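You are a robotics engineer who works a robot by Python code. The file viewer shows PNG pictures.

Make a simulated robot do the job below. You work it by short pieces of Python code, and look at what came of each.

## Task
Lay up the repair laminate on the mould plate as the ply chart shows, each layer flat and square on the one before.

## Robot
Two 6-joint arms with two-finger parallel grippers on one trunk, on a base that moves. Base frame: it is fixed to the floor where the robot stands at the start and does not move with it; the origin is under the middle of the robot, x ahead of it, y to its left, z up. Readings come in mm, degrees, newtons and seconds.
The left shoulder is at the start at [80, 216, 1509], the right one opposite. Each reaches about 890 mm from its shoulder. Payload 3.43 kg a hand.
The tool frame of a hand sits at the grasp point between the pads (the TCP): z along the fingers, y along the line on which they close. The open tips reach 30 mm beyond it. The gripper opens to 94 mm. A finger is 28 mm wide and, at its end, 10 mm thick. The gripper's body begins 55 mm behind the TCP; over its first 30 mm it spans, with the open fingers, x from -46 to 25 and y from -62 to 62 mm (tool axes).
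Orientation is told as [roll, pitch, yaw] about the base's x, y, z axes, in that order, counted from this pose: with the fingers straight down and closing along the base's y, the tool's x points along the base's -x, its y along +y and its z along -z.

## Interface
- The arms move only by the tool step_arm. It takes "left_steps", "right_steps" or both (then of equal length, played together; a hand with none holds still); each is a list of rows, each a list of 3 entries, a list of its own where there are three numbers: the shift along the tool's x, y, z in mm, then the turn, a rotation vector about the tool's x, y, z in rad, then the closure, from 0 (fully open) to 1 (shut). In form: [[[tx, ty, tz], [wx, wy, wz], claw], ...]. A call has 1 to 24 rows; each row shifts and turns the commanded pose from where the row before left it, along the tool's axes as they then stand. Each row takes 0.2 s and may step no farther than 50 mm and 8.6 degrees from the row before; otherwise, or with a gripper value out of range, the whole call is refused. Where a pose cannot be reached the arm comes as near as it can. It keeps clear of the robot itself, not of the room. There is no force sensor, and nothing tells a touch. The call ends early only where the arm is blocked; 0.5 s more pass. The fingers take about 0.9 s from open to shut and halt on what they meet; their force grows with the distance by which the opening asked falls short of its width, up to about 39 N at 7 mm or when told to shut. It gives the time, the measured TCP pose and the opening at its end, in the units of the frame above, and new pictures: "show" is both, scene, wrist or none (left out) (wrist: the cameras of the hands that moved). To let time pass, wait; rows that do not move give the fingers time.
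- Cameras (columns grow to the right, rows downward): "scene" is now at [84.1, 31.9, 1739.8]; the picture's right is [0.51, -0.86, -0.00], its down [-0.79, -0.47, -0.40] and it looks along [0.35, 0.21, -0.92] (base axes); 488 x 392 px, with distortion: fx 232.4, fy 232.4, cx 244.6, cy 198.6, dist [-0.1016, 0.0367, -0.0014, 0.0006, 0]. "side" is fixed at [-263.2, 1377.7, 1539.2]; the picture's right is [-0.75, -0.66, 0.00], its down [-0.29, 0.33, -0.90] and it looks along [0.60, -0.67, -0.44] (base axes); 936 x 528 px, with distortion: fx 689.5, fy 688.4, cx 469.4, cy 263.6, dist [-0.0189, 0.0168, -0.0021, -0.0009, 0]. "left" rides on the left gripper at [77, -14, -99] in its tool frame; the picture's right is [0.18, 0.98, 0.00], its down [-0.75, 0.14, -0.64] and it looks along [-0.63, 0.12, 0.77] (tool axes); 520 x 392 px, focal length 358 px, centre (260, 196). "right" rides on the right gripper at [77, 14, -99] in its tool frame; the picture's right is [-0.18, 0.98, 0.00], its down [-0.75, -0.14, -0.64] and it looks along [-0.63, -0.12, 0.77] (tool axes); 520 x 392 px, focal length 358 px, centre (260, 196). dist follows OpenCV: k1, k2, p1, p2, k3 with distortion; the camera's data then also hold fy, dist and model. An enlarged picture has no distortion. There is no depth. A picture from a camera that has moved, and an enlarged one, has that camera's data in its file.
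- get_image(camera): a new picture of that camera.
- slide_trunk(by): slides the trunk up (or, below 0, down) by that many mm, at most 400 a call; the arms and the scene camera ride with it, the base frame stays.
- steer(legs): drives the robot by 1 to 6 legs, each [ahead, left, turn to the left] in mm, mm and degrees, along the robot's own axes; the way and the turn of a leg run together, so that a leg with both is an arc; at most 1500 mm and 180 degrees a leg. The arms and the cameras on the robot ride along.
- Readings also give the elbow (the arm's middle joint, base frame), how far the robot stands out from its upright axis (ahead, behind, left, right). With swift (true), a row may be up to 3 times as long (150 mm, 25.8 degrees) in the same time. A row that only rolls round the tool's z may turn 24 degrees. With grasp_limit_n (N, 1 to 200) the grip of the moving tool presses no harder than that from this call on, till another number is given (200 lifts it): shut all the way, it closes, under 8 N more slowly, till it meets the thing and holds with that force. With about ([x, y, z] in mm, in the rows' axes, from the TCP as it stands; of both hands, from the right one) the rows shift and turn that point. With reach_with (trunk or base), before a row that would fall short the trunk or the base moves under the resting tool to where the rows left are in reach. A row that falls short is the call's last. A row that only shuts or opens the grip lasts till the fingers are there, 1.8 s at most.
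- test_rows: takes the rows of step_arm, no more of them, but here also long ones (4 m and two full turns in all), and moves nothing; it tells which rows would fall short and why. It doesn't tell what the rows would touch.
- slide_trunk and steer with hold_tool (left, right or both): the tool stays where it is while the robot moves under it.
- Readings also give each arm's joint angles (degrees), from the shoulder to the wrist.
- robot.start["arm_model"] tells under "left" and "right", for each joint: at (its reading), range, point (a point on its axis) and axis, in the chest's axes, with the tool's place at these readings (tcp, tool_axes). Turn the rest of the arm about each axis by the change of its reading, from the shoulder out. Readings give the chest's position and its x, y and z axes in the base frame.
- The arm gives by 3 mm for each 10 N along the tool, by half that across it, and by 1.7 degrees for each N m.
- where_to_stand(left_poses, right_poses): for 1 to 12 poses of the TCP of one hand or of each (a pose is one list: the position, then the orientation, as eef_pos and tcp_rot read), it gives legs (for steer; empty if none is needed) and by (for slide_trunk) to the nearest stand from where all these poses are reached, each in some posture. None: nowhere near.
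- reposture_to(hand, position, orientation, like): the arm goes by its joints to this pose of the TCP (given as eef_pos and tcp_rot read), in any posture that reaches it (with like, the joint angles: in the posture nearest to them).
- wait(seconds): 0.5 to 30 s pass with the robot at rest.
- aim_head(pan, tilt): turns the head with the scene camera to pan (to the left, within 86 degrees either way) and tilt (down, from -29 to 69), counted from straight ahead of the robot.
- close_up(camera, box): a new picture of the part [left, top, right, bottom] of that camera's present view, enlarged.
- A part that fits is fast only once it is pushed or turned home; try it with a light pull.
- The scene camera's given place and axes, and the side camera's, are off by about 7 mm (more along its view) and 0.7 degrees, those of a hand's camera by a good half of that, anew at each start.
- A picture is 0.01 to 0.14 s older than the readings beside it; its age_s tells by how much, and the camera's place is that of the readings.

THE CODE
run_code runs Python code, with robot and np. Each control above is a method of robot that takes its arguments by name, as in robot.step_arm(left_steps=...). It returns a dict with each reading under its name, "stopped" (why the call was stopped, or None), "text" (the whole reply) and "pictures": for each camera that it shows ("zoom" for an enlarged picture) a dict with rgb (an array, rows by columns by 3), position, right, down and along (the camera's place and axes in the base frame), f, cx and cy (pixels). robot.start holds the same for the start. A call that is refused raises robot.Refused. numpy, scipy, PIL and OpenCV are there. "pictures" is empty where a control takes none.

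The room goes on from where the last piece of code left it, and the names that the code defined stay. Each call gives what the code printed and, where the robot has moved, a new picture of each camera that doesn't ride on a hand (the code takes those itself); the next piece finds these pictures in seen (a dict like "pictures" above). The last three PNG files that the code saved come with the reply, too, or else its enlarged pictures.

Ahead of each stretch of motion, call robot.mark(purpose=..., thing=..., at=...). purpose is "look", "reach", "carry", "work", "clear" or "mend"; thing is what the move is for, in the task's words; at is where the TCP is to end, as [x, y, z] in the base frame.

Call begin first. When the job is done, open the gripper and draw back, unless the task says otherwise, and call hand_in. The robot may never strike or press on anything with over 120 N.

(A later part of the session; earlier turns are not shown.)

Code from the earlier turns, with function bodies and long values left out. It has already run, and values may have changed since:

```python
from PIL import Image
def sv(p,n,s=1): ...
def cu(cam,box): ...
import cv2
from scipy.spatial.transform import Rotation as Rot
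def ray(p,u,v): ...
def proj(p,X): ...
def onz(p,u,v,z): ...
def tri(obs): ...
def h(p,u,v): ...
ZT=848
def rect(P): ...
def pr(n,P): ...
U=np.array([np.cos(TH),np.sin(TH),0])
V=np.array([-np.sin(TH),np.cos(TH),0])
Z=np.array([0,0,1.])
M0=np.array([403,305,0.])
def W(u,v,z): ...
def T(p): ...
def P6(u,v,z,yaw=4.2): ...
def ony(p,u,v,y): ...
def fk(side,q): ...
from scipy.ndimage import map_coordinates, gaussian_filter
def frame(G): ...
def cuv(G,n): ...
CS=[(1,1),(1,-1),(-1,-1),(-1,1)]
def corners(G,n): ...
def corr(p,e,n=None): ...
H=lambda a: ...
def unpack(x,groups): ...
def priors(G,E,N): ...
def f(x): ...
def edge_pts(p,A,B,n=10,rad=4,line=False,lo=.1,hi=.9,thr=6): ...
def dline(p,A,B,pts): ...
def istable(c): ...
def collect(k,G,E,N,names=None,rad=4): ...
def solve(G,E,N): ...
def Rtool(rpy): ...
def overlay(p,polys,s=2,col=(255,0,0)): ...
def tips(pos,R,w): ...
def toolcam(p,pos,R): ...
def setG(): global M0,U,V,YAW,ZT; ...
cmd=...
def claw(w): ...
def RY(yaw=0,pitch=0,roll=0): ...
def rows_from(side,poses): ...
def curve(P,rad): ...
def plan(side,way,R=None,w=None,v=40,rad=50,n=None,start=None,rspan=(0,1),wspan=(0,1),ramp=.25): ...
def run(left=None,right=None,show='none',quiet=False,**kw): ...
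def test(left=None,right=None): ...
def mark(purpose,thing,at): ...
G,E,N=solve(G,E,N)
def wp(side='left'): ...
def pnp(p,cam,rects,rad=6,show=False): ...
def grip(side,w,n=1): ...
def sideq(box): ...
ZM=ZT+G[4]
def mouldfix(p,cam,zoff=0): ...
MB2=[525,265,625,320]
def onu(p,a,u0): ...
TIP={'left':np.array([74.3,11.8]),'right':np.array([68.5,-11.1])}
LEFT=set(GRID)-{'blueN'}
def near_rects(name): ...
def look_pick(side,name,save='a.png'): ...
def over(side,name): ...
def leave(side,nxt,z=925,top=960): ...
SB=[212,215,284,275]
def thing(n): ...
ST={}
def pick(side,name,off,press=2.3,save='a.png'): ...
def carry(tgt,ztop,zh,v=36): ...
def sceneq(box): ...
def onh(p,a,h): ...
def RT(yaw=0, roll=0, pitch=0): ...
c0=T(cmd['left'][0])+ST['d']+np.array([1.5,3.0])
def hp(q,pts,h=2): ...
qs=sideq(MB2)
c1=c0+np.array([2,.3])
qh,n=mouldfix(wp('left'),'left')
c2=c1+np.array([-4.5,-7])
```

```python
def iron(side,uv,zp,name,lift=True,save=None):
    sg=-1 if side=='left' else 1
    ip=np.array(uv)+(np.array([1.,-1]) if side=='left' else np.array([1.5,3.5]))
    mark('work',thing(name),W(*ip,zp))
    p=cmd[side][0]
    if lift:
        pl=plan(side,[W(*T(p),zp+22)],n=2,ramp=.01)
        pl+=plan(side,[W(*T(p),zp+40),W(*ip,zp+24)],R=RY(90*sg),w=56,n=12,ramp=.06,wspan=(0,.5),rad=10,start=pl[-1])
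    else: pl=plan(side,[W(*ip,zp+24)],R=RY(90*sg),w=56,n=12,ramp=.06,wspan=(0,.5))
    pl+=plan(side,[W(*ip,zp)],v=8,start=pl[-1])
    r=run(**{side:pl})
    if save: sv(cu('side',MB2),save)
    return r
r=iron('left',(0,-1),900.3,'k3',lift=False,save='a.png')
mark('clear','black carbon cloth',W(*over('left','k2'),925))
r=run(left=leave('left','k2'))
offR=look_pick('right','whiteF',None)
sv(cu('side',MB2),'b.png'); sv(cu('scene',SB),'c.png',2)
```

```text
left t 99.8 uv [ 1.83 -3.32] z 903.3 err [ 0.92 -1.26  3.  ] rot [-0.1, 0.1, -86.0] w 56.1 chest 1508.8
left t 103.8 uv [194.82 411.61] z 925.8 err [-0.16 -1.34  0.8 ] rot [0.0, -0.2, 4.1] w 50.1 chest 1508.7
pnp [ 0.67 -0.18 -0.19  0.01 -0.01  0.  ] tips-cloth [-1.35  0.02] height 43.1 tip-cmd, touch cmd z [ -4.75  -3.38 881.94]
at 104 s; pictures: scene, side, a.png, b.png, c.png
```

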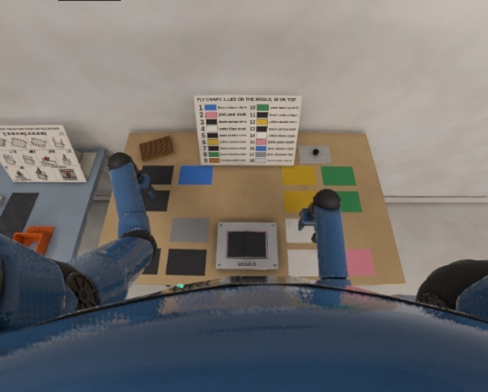

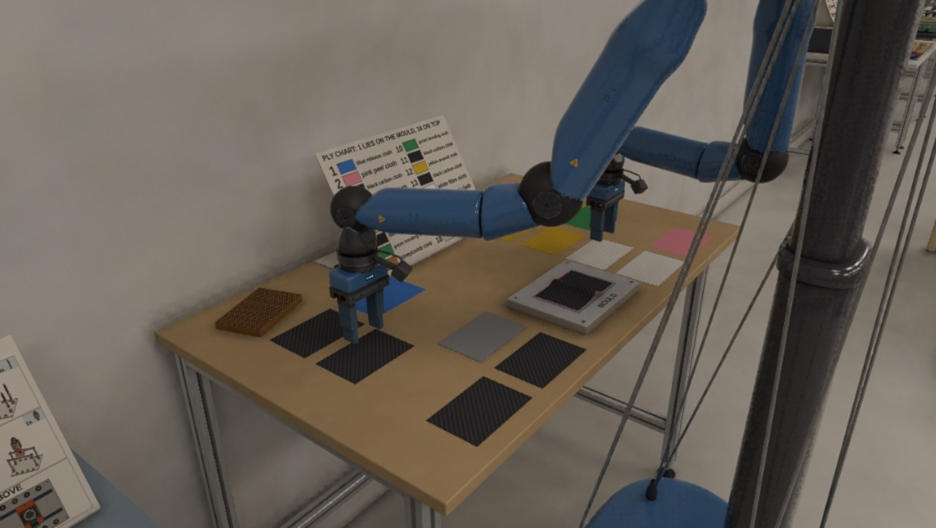

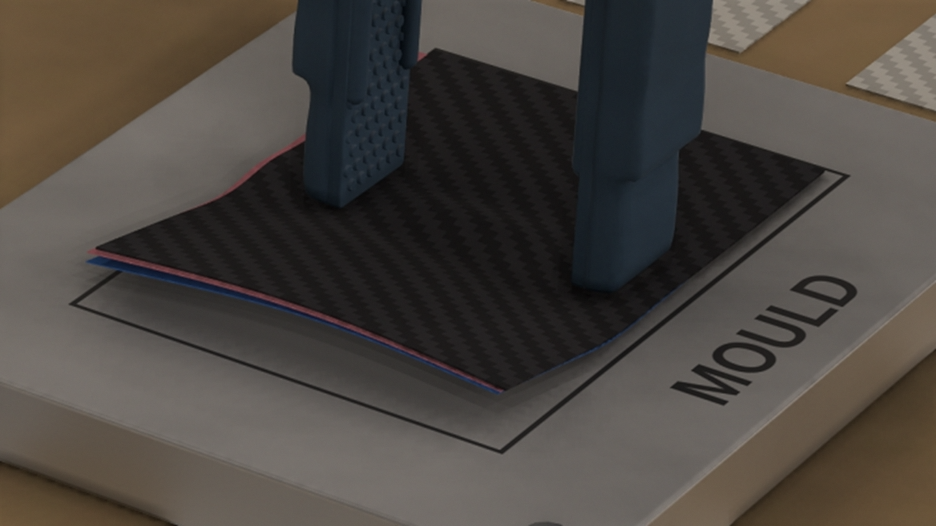

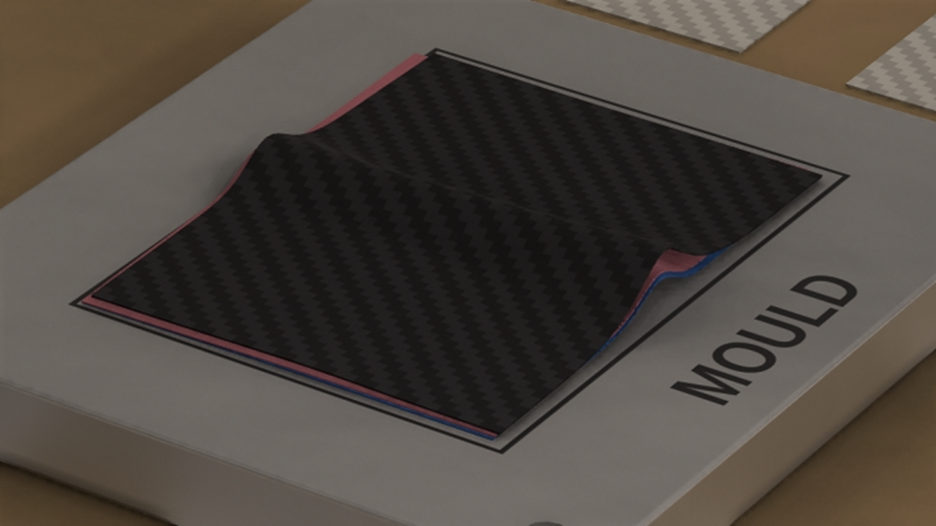

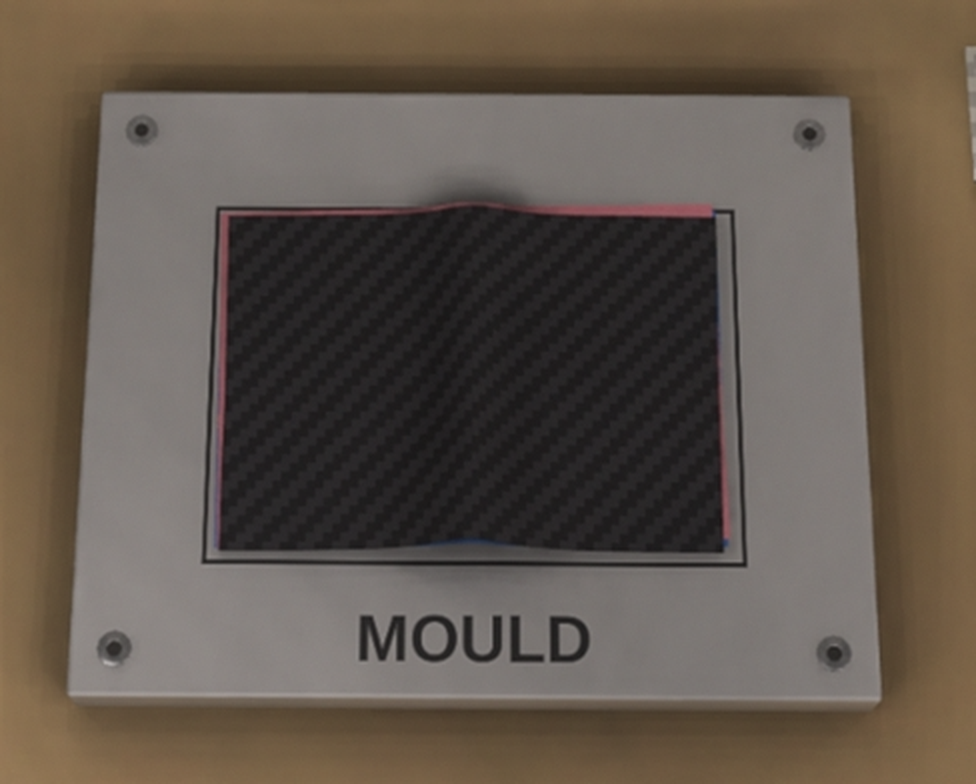

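```python
def ortho(q,c,z,ur=(-70,70),vr=(-95,95),s=3):
    uu=np.arange(ur[1],ur[0],-1/s); vv=np.arange(vr[1],vr[0],-1/s)
    X=M0+(c[0]+uu)[:,None,None]*U+(c[1]+vv)[None,:,None]*V+z*Z
    uv=proj(q,X.reshape(-1,3)).reshape(len(uu),len(vv),2).astype(np.float32)
    im=cv2.remap(q['rgb'],uv[...,0],uv[...,1],cv2.INTER_CUBIC)
    ok=(uv[...,0]>1)&(uv[...,1]>1)&(uv[...,0]<q['rgb'].shape[1]-2)&(uv[...,1]<q['rgb'].shape[0]-2)
    return im,ok,uu,vv
def flaps(q,c,z,lo=50,hi=70,s=3):
    im,ok,uu,vv=ortho(q,c,z,s=s); f=gaussian_filter(im.astype(float),(5,1.2,0))
    gv=np.linalg.norm(np.gradient(f,axis=1),axis=2); f2=gaussian_filter(im.astype(float),(1.2,5,0)); gu=np.linalg.norm(np.gradient(f2,axis=0),axis=2)
    ok=cv2.erode(ok.astype(np.uint8),np.ones((15,15),np.uint8))>0; gv*=ok; gu*=ok
    out=im.copy(); res={}
    px=lambda u,v:(int(round((vv[0]-v)*s)),int(round((uu[0]-u)*s)))
    for sg in(1,-1):
        us=np.arange(-36,37,2.); best=(-1,)
        for v0 in np.arange(lo,hi,1/3):
            for a in np.arange(-12,12.1,.5):
                vs=sg*v0+us*np.tan(np.radians(a)); sc_=gv[np.round((uu[0]-us)*s).astype(int),np.round((vv[0]-vs)*s).astype(int)].mean()
                if sc_>best[0]: best=(sc_,sg*v0,a)
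        _,v0,a=best; t=np.tan(np.radians(a)); vs=v0+45*t-sg*np.arange(2,9,1.); b2=(-1,)
        for u0 in np.arange(32,62,1/3):
            sc_=gu[np.round((uu[0]-(u0-(vs-vs[0])*t))*s).astype(int),np.round((vv[0]-vs)*s).astype(int)].mean()
            if sc_>b2[0]: b2=(sc_,u0)
        res[sg]=(v0,a,b2[1])
        cv2.line(out,px(-45,v0-45*t),px(b2[1],v0+b2[1]*t),(255,0,0),1); cv2.circle(out,px(b2[1],v0+b2[1]*t),3,(0,255,255),1)
    (vl,al,ul),(vr,ar,ur)=res[1],res[-1]
    yaw=(al+ar)/2; cone=(al-ar)/2
    cen=np.array([(ul+ur)/2-50+62*np.sin(np.radians(cone)),(vl+vr)/2])
    print(f'L v={vl:.1f} a={al:.1f} far={ul:.1f} | R v={vr:.1f} a={ar:.1f} far={ur:.1f} | yaw {yaw:.1f} (far corners {np.degrees(np.arctan2(ur-ul,vl-vr)):.1f}) centre',cen,'slack',round(150-(vl-vr),1))
    return dict(yaw=yaw,cen=cen,slack=150-(vl-vr),img=out)
def comp(ims,name,h=392):
    ims=[cv2.resize(i,(int(i.shape[1]*h/i.shape[0]),h),interpolation=cv2.INTER_AREA) for i in ims]
    Image.fromarray(np.concatenate(ims,1)).save(name)
def pinch_eval():
    p=wp(ST['side']); q=dict(ST['q']); q['rgb']=p['rgb']; q.pop('_f',None)
    F=flaps(q,ST['c'],ZT+.7); ST['F']=F; ST['pimg']=p['rgb']; return F
r=pick('right','whiteF',offR,press=2.6,save=None)
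F=pinch_eval(); comp([ST['pimg'],F['img']],'a.png')
TG=(1,0.5)
MB3=[525,240,635,320]
if ST['w']>1:
    r=carry(TG,985,972)
    comp([wp('right')['rgb'],cu('side',MB3)['rgb']],'b.png')
```

```text
right t 105.3 uv [  67.71 -226.77] z 881.6 err [-0.97 -0.12  2.56] rot [-0.1, 0.0, 4.3] w 49.5 chest 1508.9
tips on cloth [3.31 0.39] h -0.6423394920026624
right t 107.0 uv [  68.12 -226.6 ] z 881.7 err [-0.57  0.08  2.66] rot [-0.2, -0.1, 4.1] w 2.4 chest 1508.7
L v=50.7 a=0.0 far=49.7 | R v=-50.0 a=0.0 far=45.0 | yaw 0.0 (far corners -2.7) centre [-2.67  0.33] slack 49.3
right t 110.1 uv [6.51 4.67] z 971.1 err [-0.29  0.77 -0.9 ] rot [0.0, 0.0, 4.1] w 2.4 chest 1507.6
fix [-0.03  0.47 -0.66  0.01  0.05  0.23] correction [ 3.07 -1.35] bare touch cmd 902.0415908008313
at 110 s; pictures: scene, side, a.png, b.png
```

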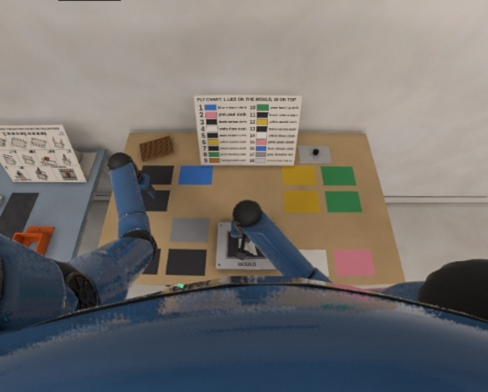

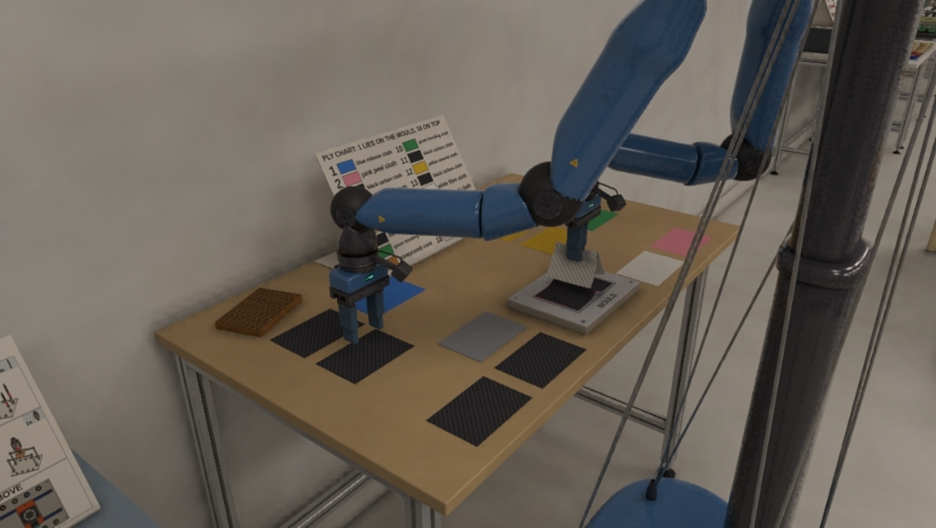

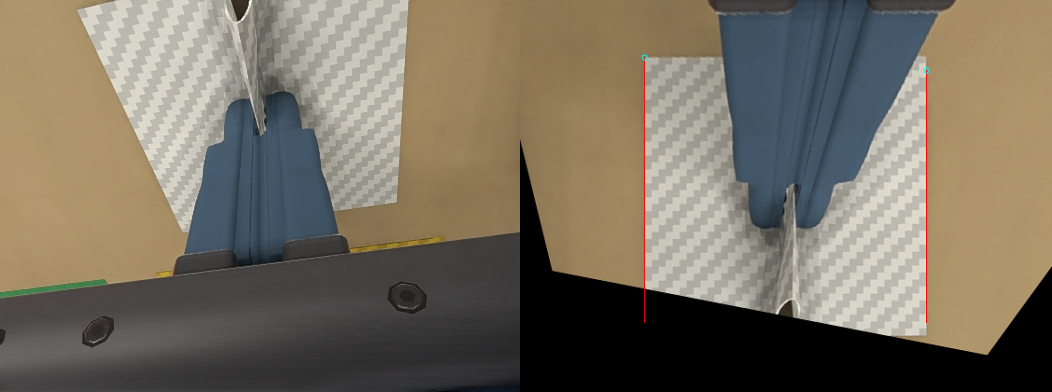

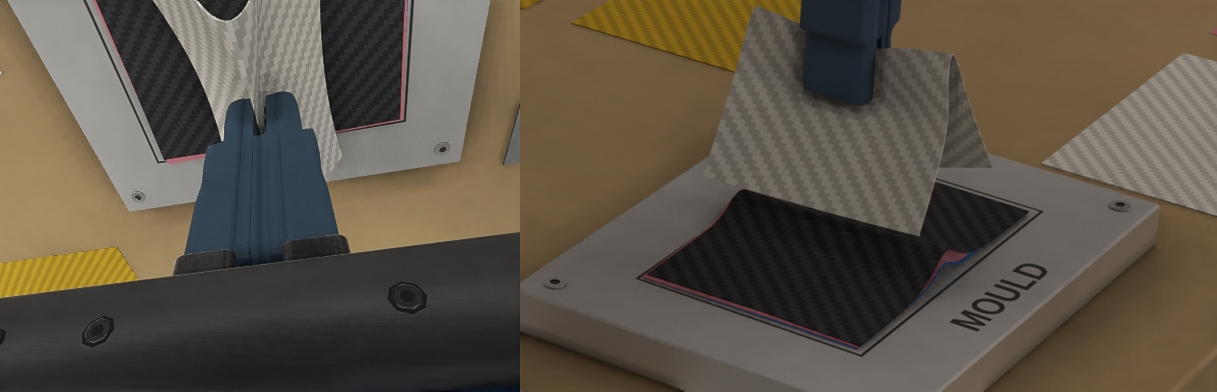

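```python
def tent(pts,box=MB3):
    qs=sideq(box); k=qs['rgb'].shape[0]/392
    u0=T(cmd[ST['side']][0])[0]-ST['o'][0]
    for nm,a in pts.items(): print(nm,onu(qs,((a[0]-520)*k,a[1]*k),u0+(-49 if 'N' in nm else 48)))
tent({'NL':(921,237),'NR':(992,167),'rN':(951,54),'FL':(704,176),'rF':(757,8)})
c0=T(cmd['right'][0])+ST['d']*np.array([.7,1]); print(c0)
r=run(right=plan('right',[W(*c0,962),W(*c0,922)],v=10,rad=6))
comp([wp('right')['rgb'],cu('side',MB3)['rgb']],'b.png')
```

```text
NL [-48.    24.8   29.09]
NR [-48.   -34.71  36.84]
rN [-48.    11.89 105.49]
FL [49.   33.56 30.45]
rF [49.   -2.52 94.22]
[8.9  2.52]
right t 111.8 uv [8.36 1.13] z 922.3 err [-0.44 -1.43  0.3 ] rot [0.0, 0.1, 4.1] w 2.4 chest 1507.6
at 112 s; pictures: scene, side, b.png
```

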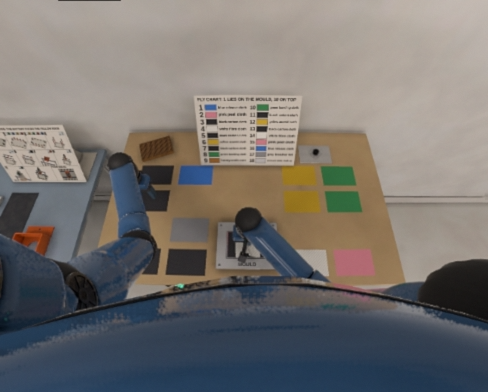

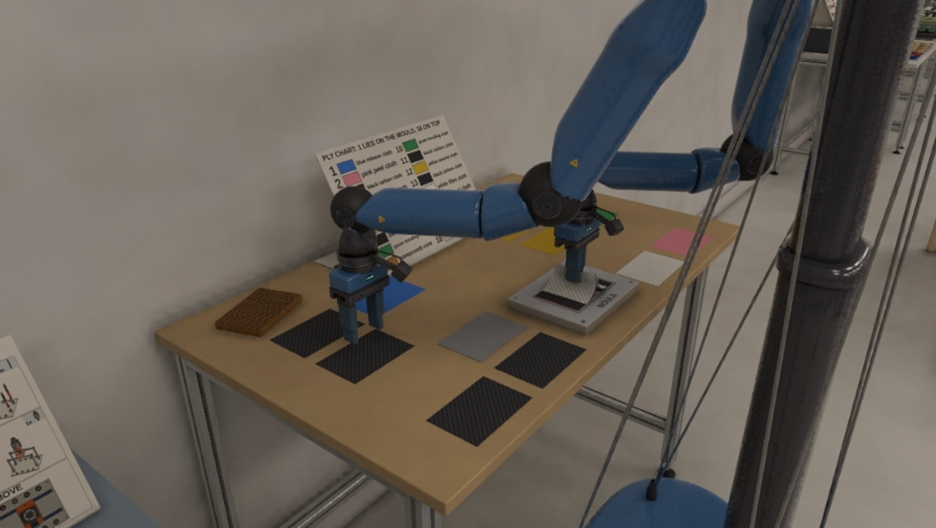

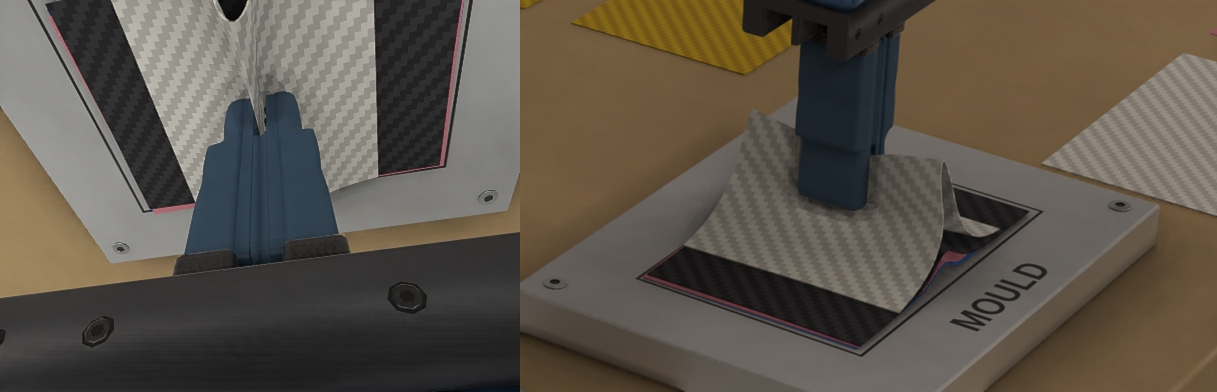

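```python
def stack_eval(h,lo=40,hi=69):
    q,n=mouldfix(wp(ST['side']),ST['side']); F=flaps(q,(0,0),ZM+h,lo=lo,hi=hi); F['rgb']=q['rgb']; print('hand height',round(q['position'][2]-ZM-123.4,1)); return F
F=stack_eval(3.5); i1=F['img']
def spread(c,zp,w,R=None):
    side=ST['side']; p=cmd[side][0]
    r=run(**{side:plan(side,[W(*c,max(zp+12,min(p[2]-3,zp+16))),W(*c,zp)],R=R,v=8,rad=3,rspan=(0,.35))})
    mark('work',thing(ST['name']),W(*c,zp))
    r=run(**{side:grip(side,w)})
    comp([wp(side)['rgb'],cu('side',MB2)['rgb']],'b.png'); return r
Image.fromarray(i1).save('a.png')
```

```text
L v=43.7 a=2.0 far=50.3 | R v=-47.3 a=0.0 far=37.0 | yaw 1.0 (far corners -8.3) centre [-5.25 -1.83] slack 59.0
hand height 20.2
at 112 s; pictures: a.png
```

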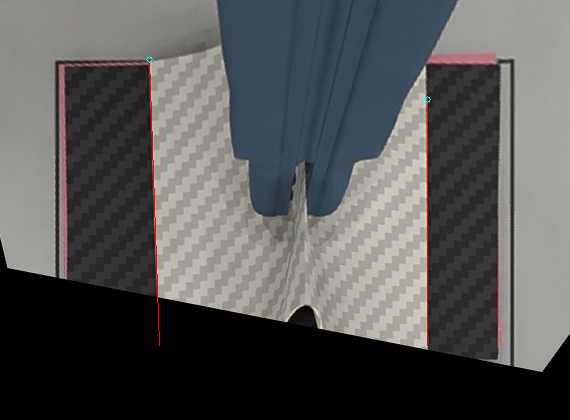

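```python
c1=c0+np.array([0,2.3])
r=spread(c1,901.4,52)
```

```text
right t 112.9 uv [8.27 4.04] z 902.4 err [-0.57 -0.83  1.  ] rot [-0.1, 0.0, 4.0] w 2.4 chest 1507.8
right t 113.9 uv [8.23 3.54] z 902.5 err [-0.57 -1.33  1.1 ] rot [0.1, -0.1, 4.2] w 51.3 chest 1507.6
at 114 s; pictures: scene, side, b.png
```

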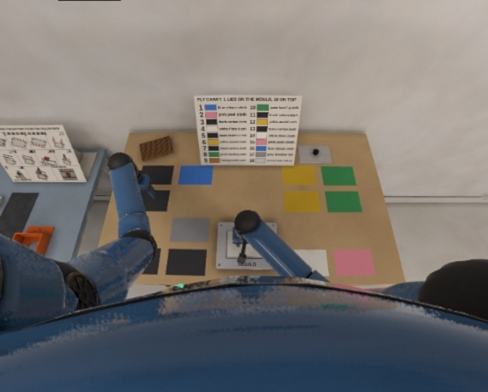

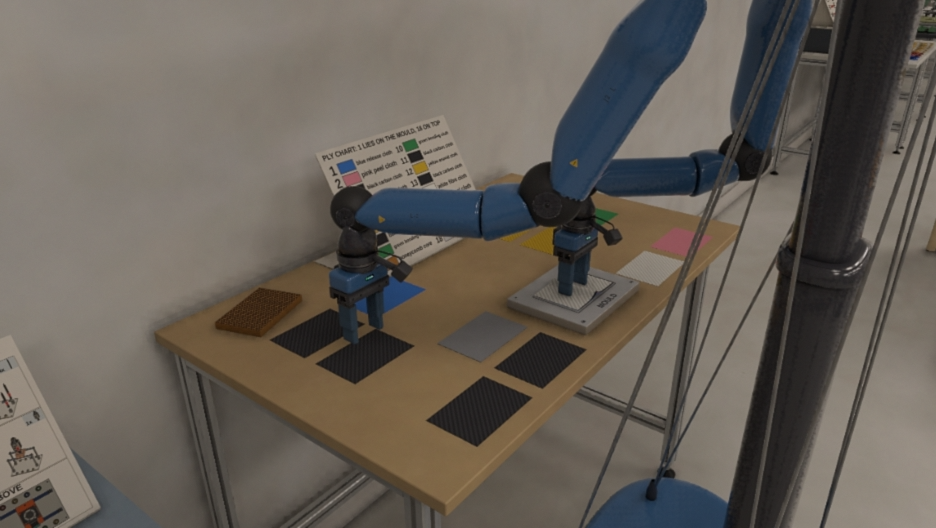

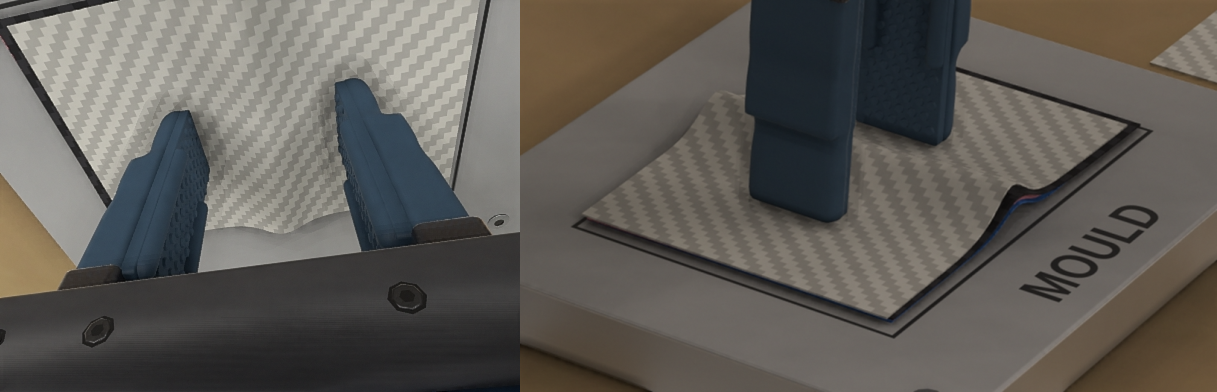

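```python
r=iron('right',(1.5,1),901.2,'whiteF'); i0=cu('side',MB2)['rgb']
mark('clear','white fibre cloth',W(*over('right','yelN'),925))
r=run(right=leave('right','yelN'))
def stackpic(n='b.png',extra=[]): comp(extra+[cu('side',MB2)['rgb'],cu('scene',[218,220,278,270])['rgb']],n)
stackpic(); comp([i0],'a.png',300)
offL=look_pick('left','k2',None)
```

```text
right t 118.0 uv [2.56 4.15] z 902.2 err [-0.41 -0.38  1.  ] rot [0.1, 0.0, 94.2] w 55.5 chest 1508.1
right t 121.8 uv [ 192.9  -228.48] z 926.3 err [-1.35 -1.88  1.3 ] rot [0.2, 0.0, 4.1] w 50.0 chest 1508.0
pnp [-0.37  0.24  1.65  0.03  0.03  0.06] tips-cloth [0.34 0.29] height 42.9 tip-cmd, touch cmd z [ -3.76  -2.51 882.1 ]
at 122 s; pictures: scene, side, b.png, a.png
```

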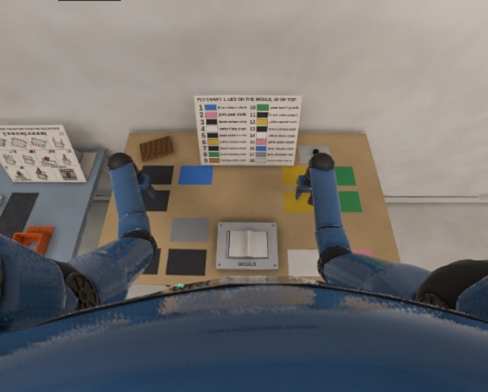

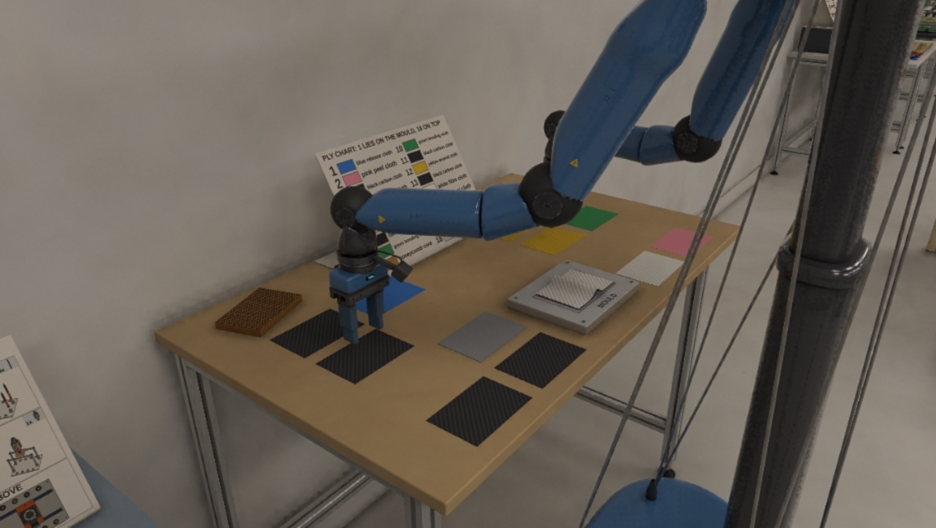

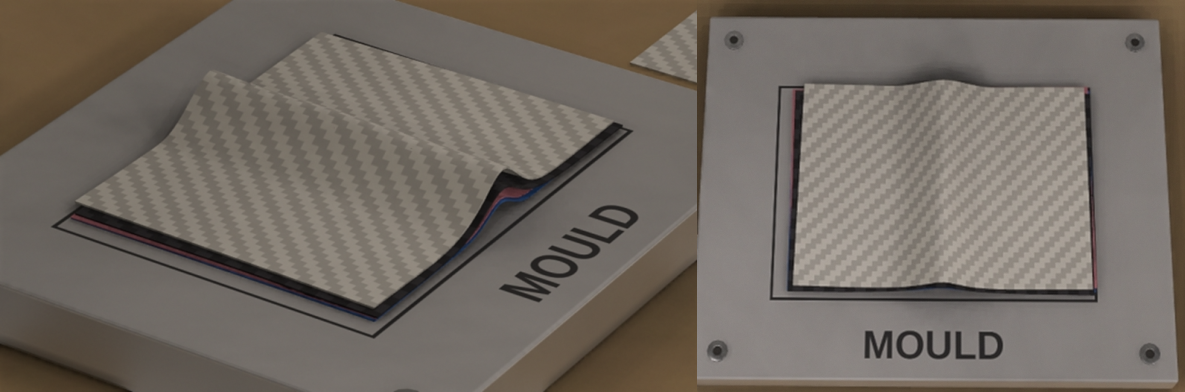

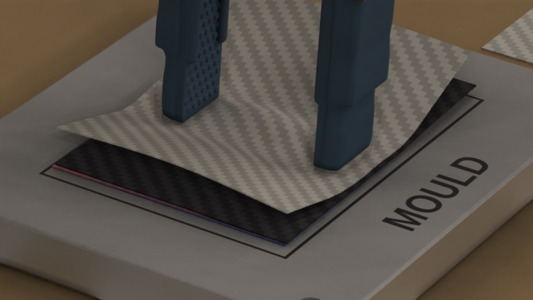

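```python
def stack_top(h,save=None):
    z=cu('scene',SB); q=corr(z,E['scene'],N['sc1'])
    # refit on the four screws
    SC=np.array([W(a*77.3,b*102.4,ZM+.5) for a,b in CS]); uv=proj(q,SC); g=gaussian_filter(z['rgb'].astype(float).sum(2),1.5); d=[]
    for x,y in uv:
        x0,y0=int(round(x)),int(round(y)); w=g[y0-6:y0+7,x0-6:x0+7]; wt=np.clip(w.min()+.4*np.ptp(w)-w,0,None); yy,xx=np.mgrid[-6:7,-6:7]
        d.append([x0+(wt*xx).sum()/wt.sum()-x,y0+(wt*yy).sum()/wt.sum()-y])
    d=np.median(d,0); q['cx']+=d[0]; q['cy']+=d[1]
    im,ok,uu,vv=ortho(q,(0,0),ZM+h,s=4)
    for v in(-75,0,75): cv2.line(im,(int((95-v)*4),0),(int((95-v)*4),30),(255,0,0),1); cv2.line(im,(int((95-v)*4),530),(int((95-v)*4),560),(255,0,0),1)
    for u in(-50,0,50): cv2.line(im,(0,int((70-u)*4)),(40,int((70-u)*4)),(255,0,0),1); cv2.line(im,(720,int((70-u)*4)),(760,int((70-u)*4)),(255,0,0),1)
    if save: Image.fromarray(im).save(save)
    return im
stack_top(3,'b.png')
def pick(side,name,off,press=2.6,w0=50,du=2.5):
    c=np.array(cuv(G,name)); pk=c-off[:2]+np.array([du,0]); zt=off[2]-press-.3
    mark('reach',thing(name),W(*pk,zt))
    r=run(**{side:plan(side,[W(*pk,zt+18),W(*pk,zt)],w=w0,wspan=(0,.15),v=11,rad=8)})
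    q,_=pnp(wp(side),side,near_rects(name),rad=5)
    tip=T(q['position'])+TIP[side]-c
    print('tips on cloth',tip,'h',q['position'][2]-ZT-123.4)
    r=run(**{side:grip(side,0)})
    LEFT.discard(name); ST.update(side=side,name=name,tip=tip,q=q,c=c,o=pk-c,w=r[side+'_gripper_width'])
    p=wp(side); q=dict(q); q['rgb']=p['rgb']; q.pop('_f',None)
    F=flaps(q,c,ZT+.7,lo=44); ST['F']=F; comp([p['rgb'],F['img']],'a.png')
    return r
r=pick('left','k2',offL,w0=36)
```

```text
left t 123.3 uv [197.62 410.  ] z 880.9 err [ 0.56 -2.6   1.7 ] rot [0.1, -0.2, 4.1] w 36.2 chest 1508.2
tips on cloth [ 3.09 -0.92] h -0.4324117688073841
left t 124.9 uv [198.04 410.37] z 880.9 err [ 0.96 -2.2   1.7 ] rot [0.1, -0.3, 4.1] w 2.2 chest 1508.0
L v=60.0 a=-1.5 far=50.0 | R v=-61.3 a=0.0 far=50.0 | yaw -0.8 (far corners 0.0) centre [-0.81 -0.67] slack 28.7
at 125 s; pictures: scene, side, b.png, a.png
```

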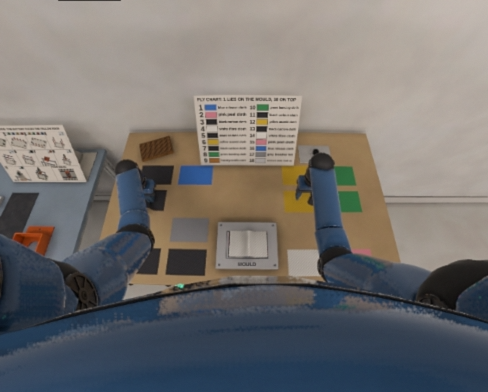

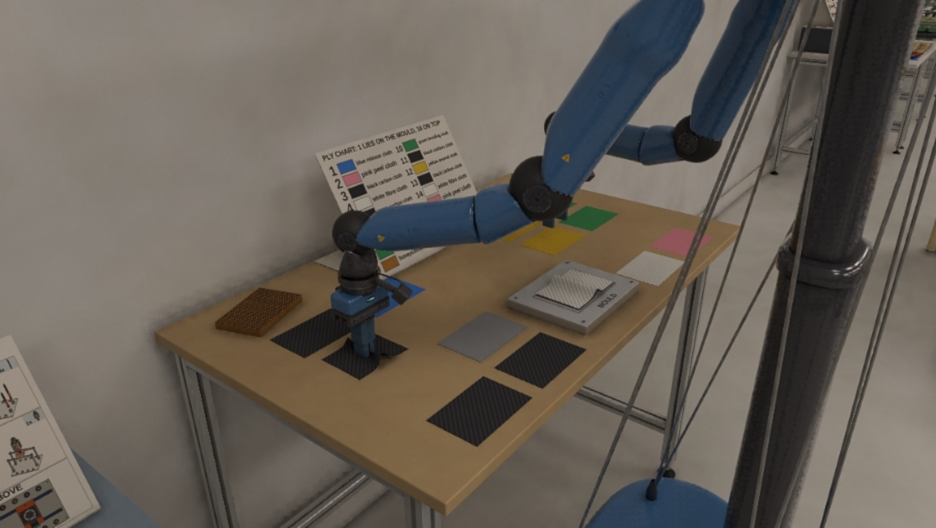

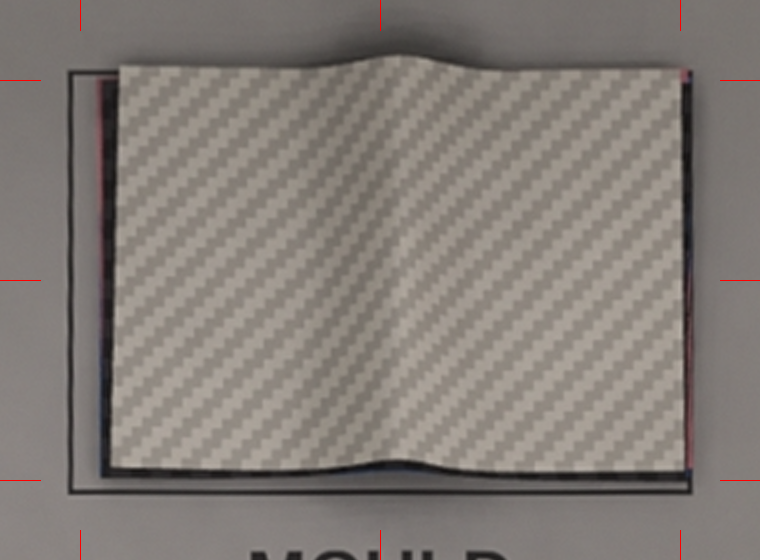

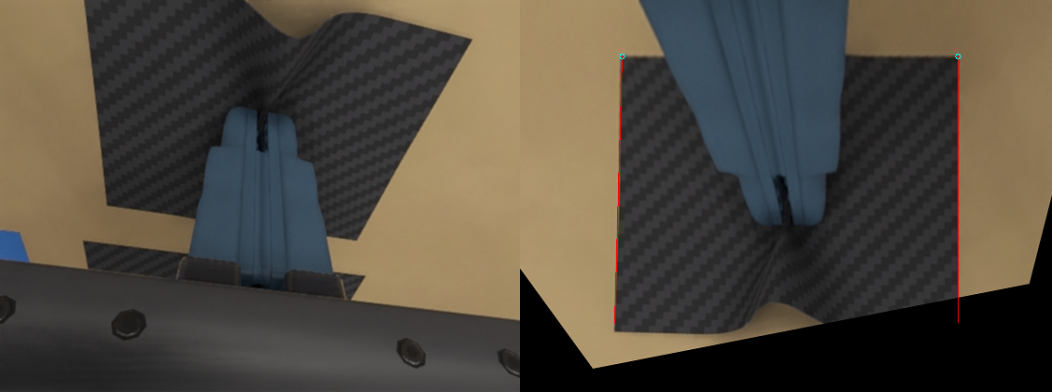

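```python
TG=(1.3,-4.3)
r=carry(TG,992,975)
comp([wp('left')['rgb'],cu('side',MB3)['rgb']],'b.png')
```

```text
left t 129.5 uv [ 6.32 -3.64] z 974.9 err [-1.11 -1.93 -0.1 ] rot [0.1, -0.1, 4.1] w 2.2 chest 1508.1
fix [ 0.04 -0.67  0.24 -0.01 -0.01  0.02] correction [ 2.13 -0.92] bare touch cmd 901.2329253757694
at 130 s; pictures: scene, side, b.png
```

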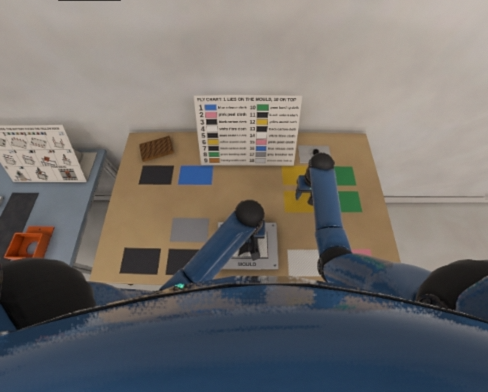

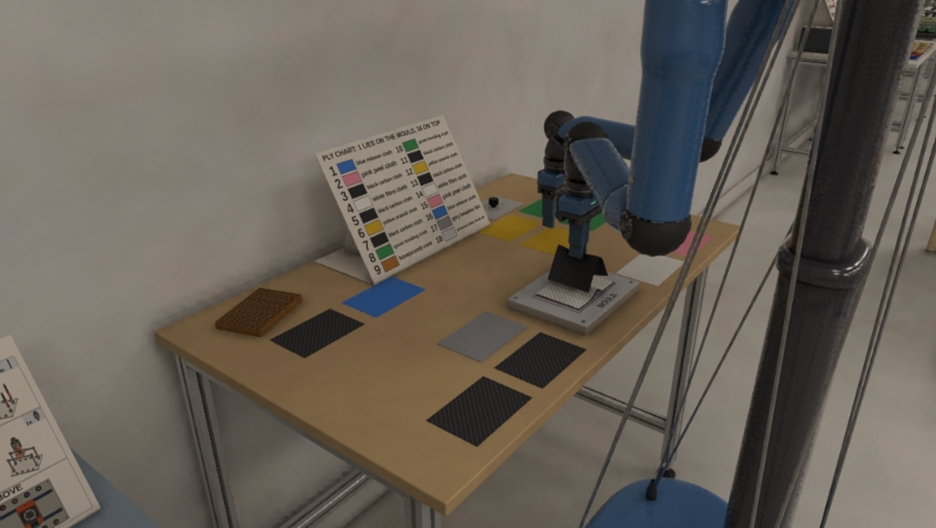

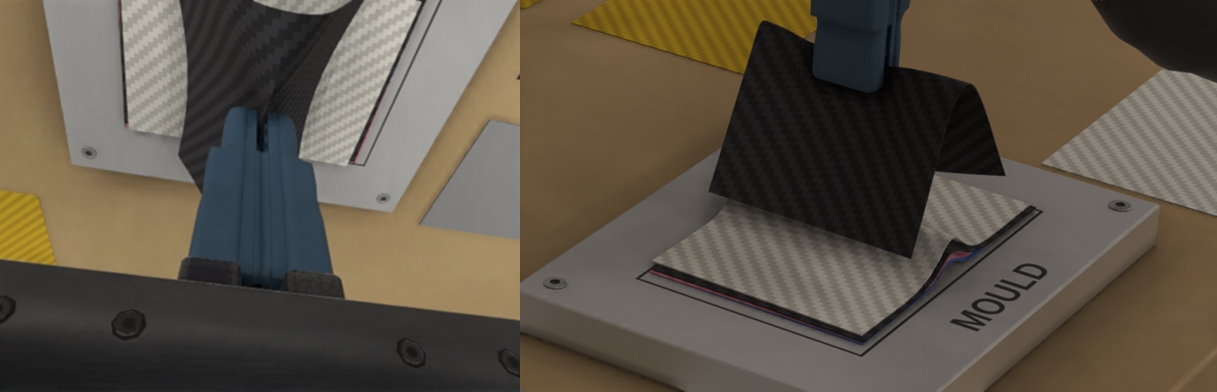

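```python
tent({'NL':(911,259),'NR':(1005,176),'rN':(967,85),'FL':(709,192),'rF':(764,21)})
c0=T(cmd['left'][0])+ST['d']*np.array([.7,.5]); print(c0)
r=run(left=plan('left',[W(*c0,966),W(*c0,925)],v=10,rad=6))
F=stack_eval(5,lo=40,hi=67)
comp([F['img'],cu('side',MB3)['rgb']],'b.png')
```

```text
NL [-47.7   31.44  21.78]
NR [-47.7  -48.6   26.98]
rN [-47.7   -5.36  85.36]
FL [49.3  28.3  20.73]
rF [49.3  -9.52 85.71]
[ 9.05 -2.25]
left t 131.2 uv [ 8.82 -2.32] z 926.3 err [-0.23 -0.08  1.3 ] rot [0.1, -0.1, 4.1] w 2.2 chest 1508.1
L v=51.3 a=-1.0 far=52.3 | R v=-62.3 a=2.0 far=53.3 | yaw 0.5 (far corners 0.5) centre [ 1.21 -5.5 ] slack 36.3
hand height 23.7
at 131 s; pictures: scene, side, b.png
```

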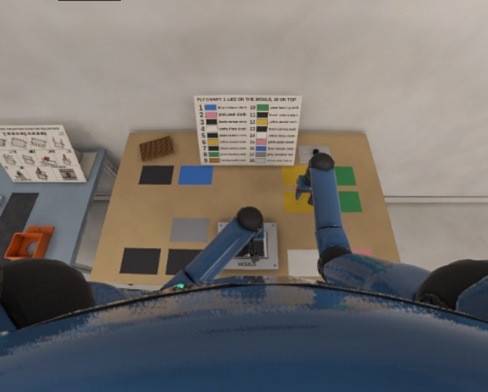

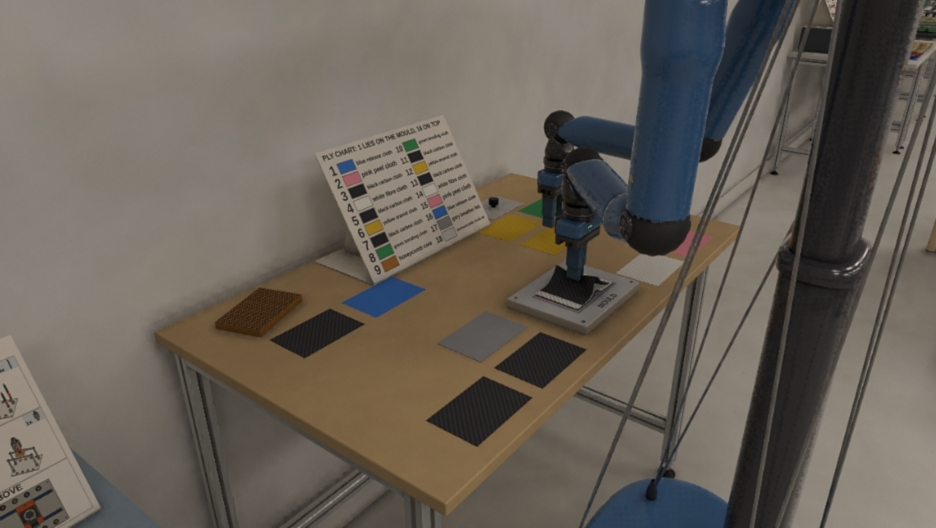

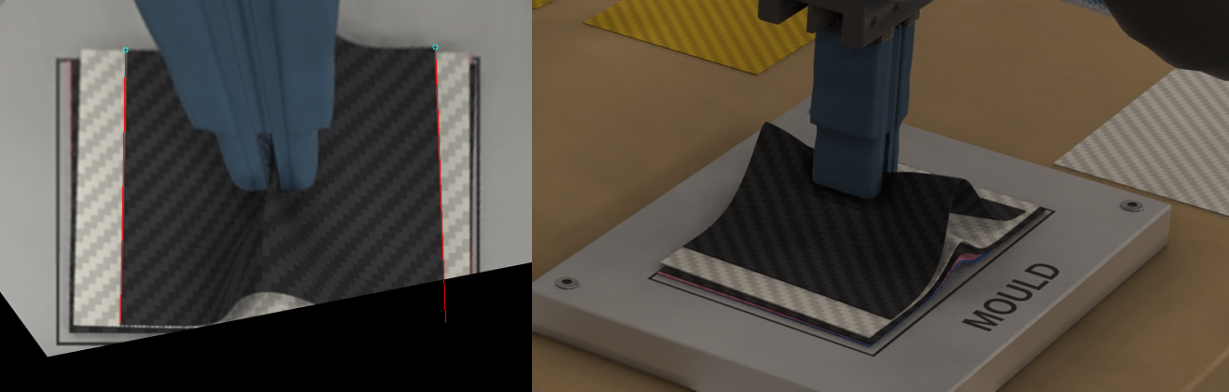

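```python
c1=c0+np.array([-.5,.8])
r=spread(c1,901.3,33)
c2=c1+np.array([-1.3,4.3])
mark('work','laminate stack',W(*c2,901))
r=run(left=plan('left',[W(*c2,901)],n=2))
i0=cu('side',MB2)['rgb']
a=over('left','k1'); print(a)
p=cmd['left'][0]
pl=plan('left',[W(*T(p),965),W(250,400,965)],R=RY(0),w=36,rad=45)
print(test(left=pl))
mark('clear','black carbon cloth',W(250,400,965))
r=run(left=pl)
stackpic('a.png')
print(test(left=plan('left',[W(*a,930),W(*a,879)],v=40)))
```

```text
left t 132.4 uv [ 8.33 -2.18] z 903.6 err [-0.17 -0.74  2.3 ] rot [0.1, -0.2, 4.1] w 2.2 chest 1508.2
left t 133.3 uv [ 8.59 -2.7 ] z 903.8 err [ 0.13 -1.24  2.5 ] rot [0.0, -0.2, 4.1] w 32.9 chest 1508.1
left t 134.2 uv [7.29 0.1 ] z 903.4 err [ 0.23 -2.74  2.4 ] rot [0.0, -0.3, 4.1] w 33.2 chest 1508.1
[323.13 412.93]
every row is in reach
left t 138.3 uv [249.82 399.77] z 965.6 err [-0.16 -0.25  0.6 ] rot [0.0, -0.1, 4.1] w 35.3 chest 1508.1
left hand would fall short: row 3, 4, 5 (row 3: the arm is stretched; short by 12.0 mm and 0.0 degrees; the last pose is in reach with the trunk moved by -200.0 mm; with reach_with the robot looks for a place from which the rows are in reach)
at 138 s; pictures: scene, side, b.png, a.png
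```

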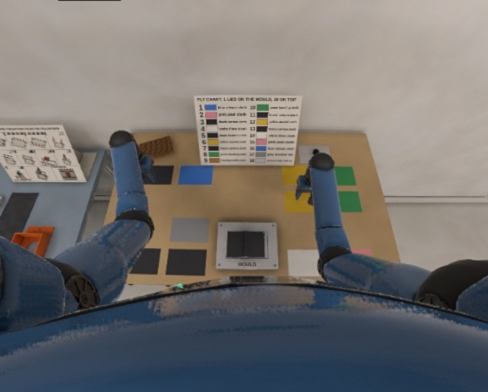

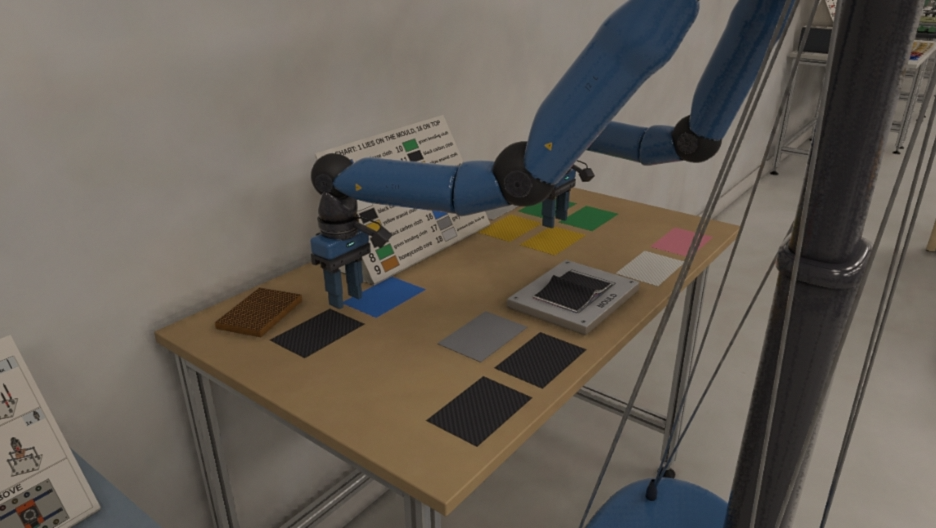

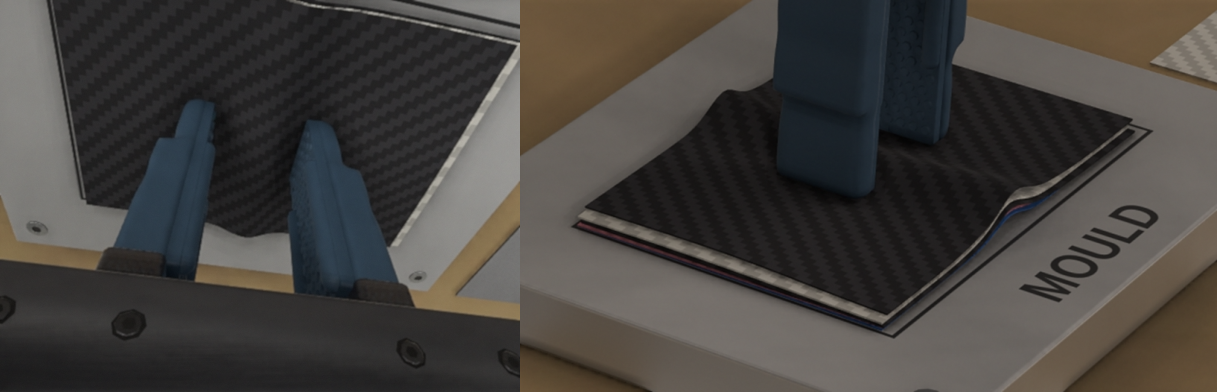

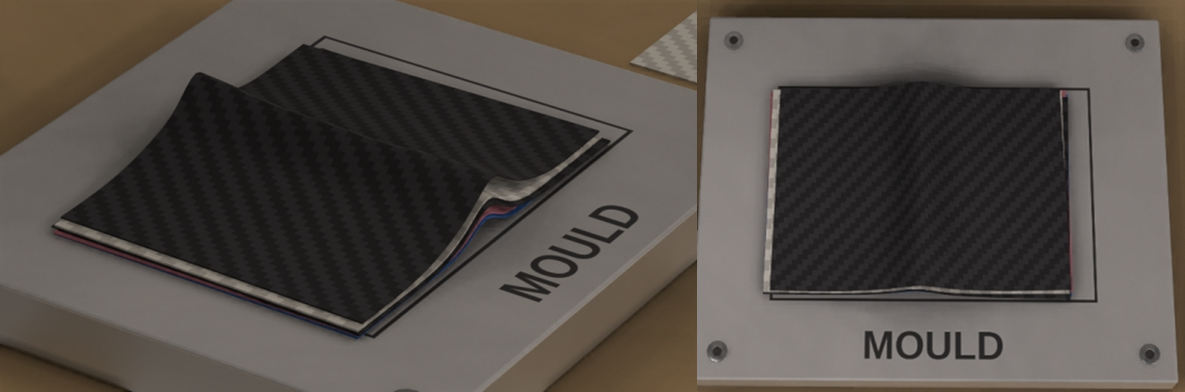

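```python
im=stack_top(4); comp([im],'b.png',420)
offR=look_pick('right','yelN',None)
r=pick('right','yelN',offR,w0=36)
```

```text
pnp [ 1.1  -1.2   0.63 -0.05  0.02  0.06] tips-cloth [-1.08 -0.43] height 43.9 tip-cmd, touch cmd z [ -4.48  -3.83 881.14]
right t 139.9 uv [ 197.39 -227.39] z 881.7 err [-0.49 -1.16  3.46] rot [-0.1, -0.3, 4.2] w 36.1 chest 1508.9
tips on cloth [2.85 1.86] h -0.8661861436044376
right t 141.2 uv [ 199.3  -227.33] z 881.1 err [ 1.41 -0.96  2.86] rot [-0.1, 0.0, 4.2] w 2.1 chest 1508.8
L v=61.3 a=0.5 far=49.3 | R v=-59.0 a=-0.5 far=50.0 | yaw 0.0 (far corners 0.3) centre [0.21 1.17] slack 29.7
at 141 s; pictures: scene, side, b.png, a.png
```

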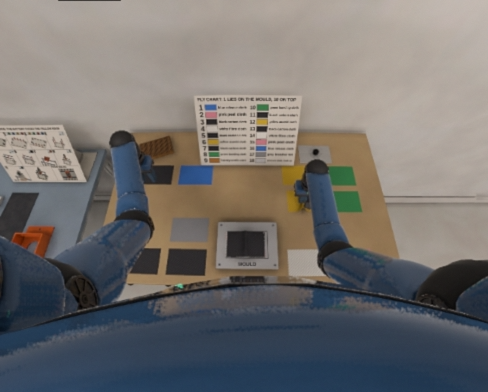

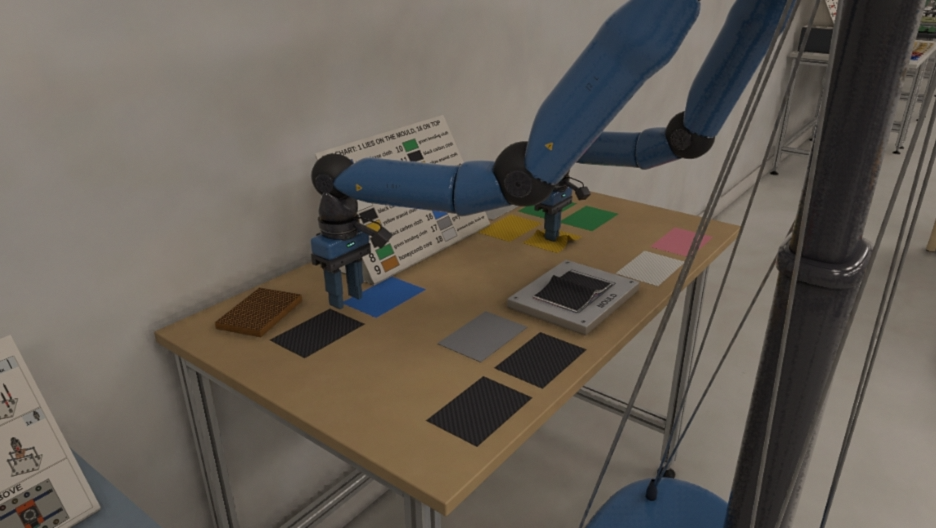

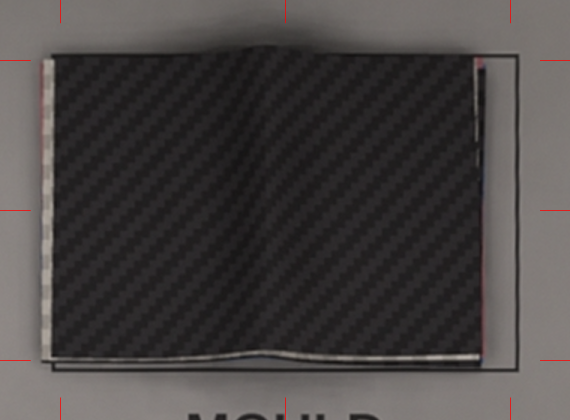

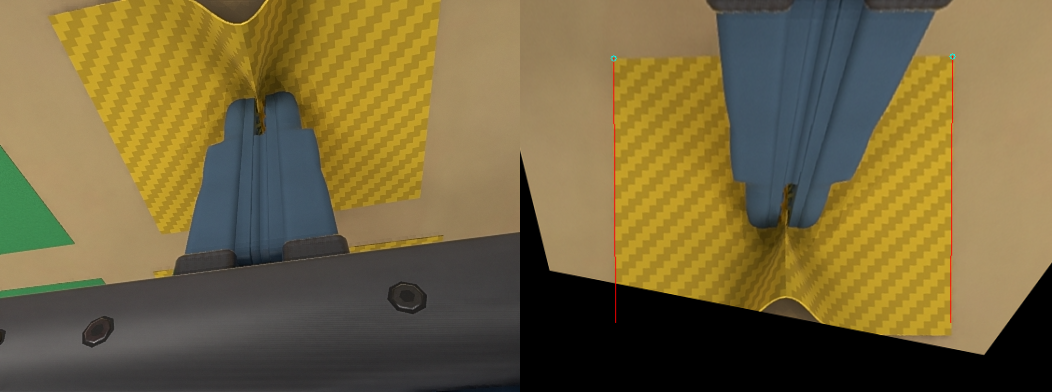

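```python
def bring(TG,ztop,zh,zl,h):
    side=ST['side']; r=carry(np.array(TG)-ST['F']['cen'],ztop,zh)
    i0=cu('side',MB3)['rgb']
    c0=T(cmd[side][0])+ST['d']*np.array([.7,.5])
    r=run(**{side:plan(side,[W(*c0,zh-9),W(*c0,zl)],v=10,rad=6)})
    F=stack_eval(h,lo=42,hi=70); comp([F['img'],cu('side',MB3)['rgb']],'b.png'); comp([i0],'a.png',280)
    return c0,F
c0,F=bring((.7,7),992,977,927,6)
```

```text
right t 144.9 uv [7.13 9.13] z 977.1 err [-0.31 -0.55  0.1 ] rot [0.0, 0.3, 4.2] w 2.1 chest 1508.4
fix [ 1.05 -0.09  0.22 -0.01 -0.    0.24] correction [-0.7   1.09] bare touch cmd 901.9621446171782
right t 146.7 uv [ 6.52 10.38] z 927.4 err [-0.48  0.14  0.4 ] rot [0.0, 0.3, 4.2] w 2.1 chest 1508.4
L v=65.3 a=0.0 far=49.0 | R v=-49.0 a=1.0 far=50.0 | yaw 0.5 (far corners 0.5) centre [-1.04  8.17] slack 35.7
hand height 26.2
at 147 s; pictures: scene, side, b.png, a.png
```

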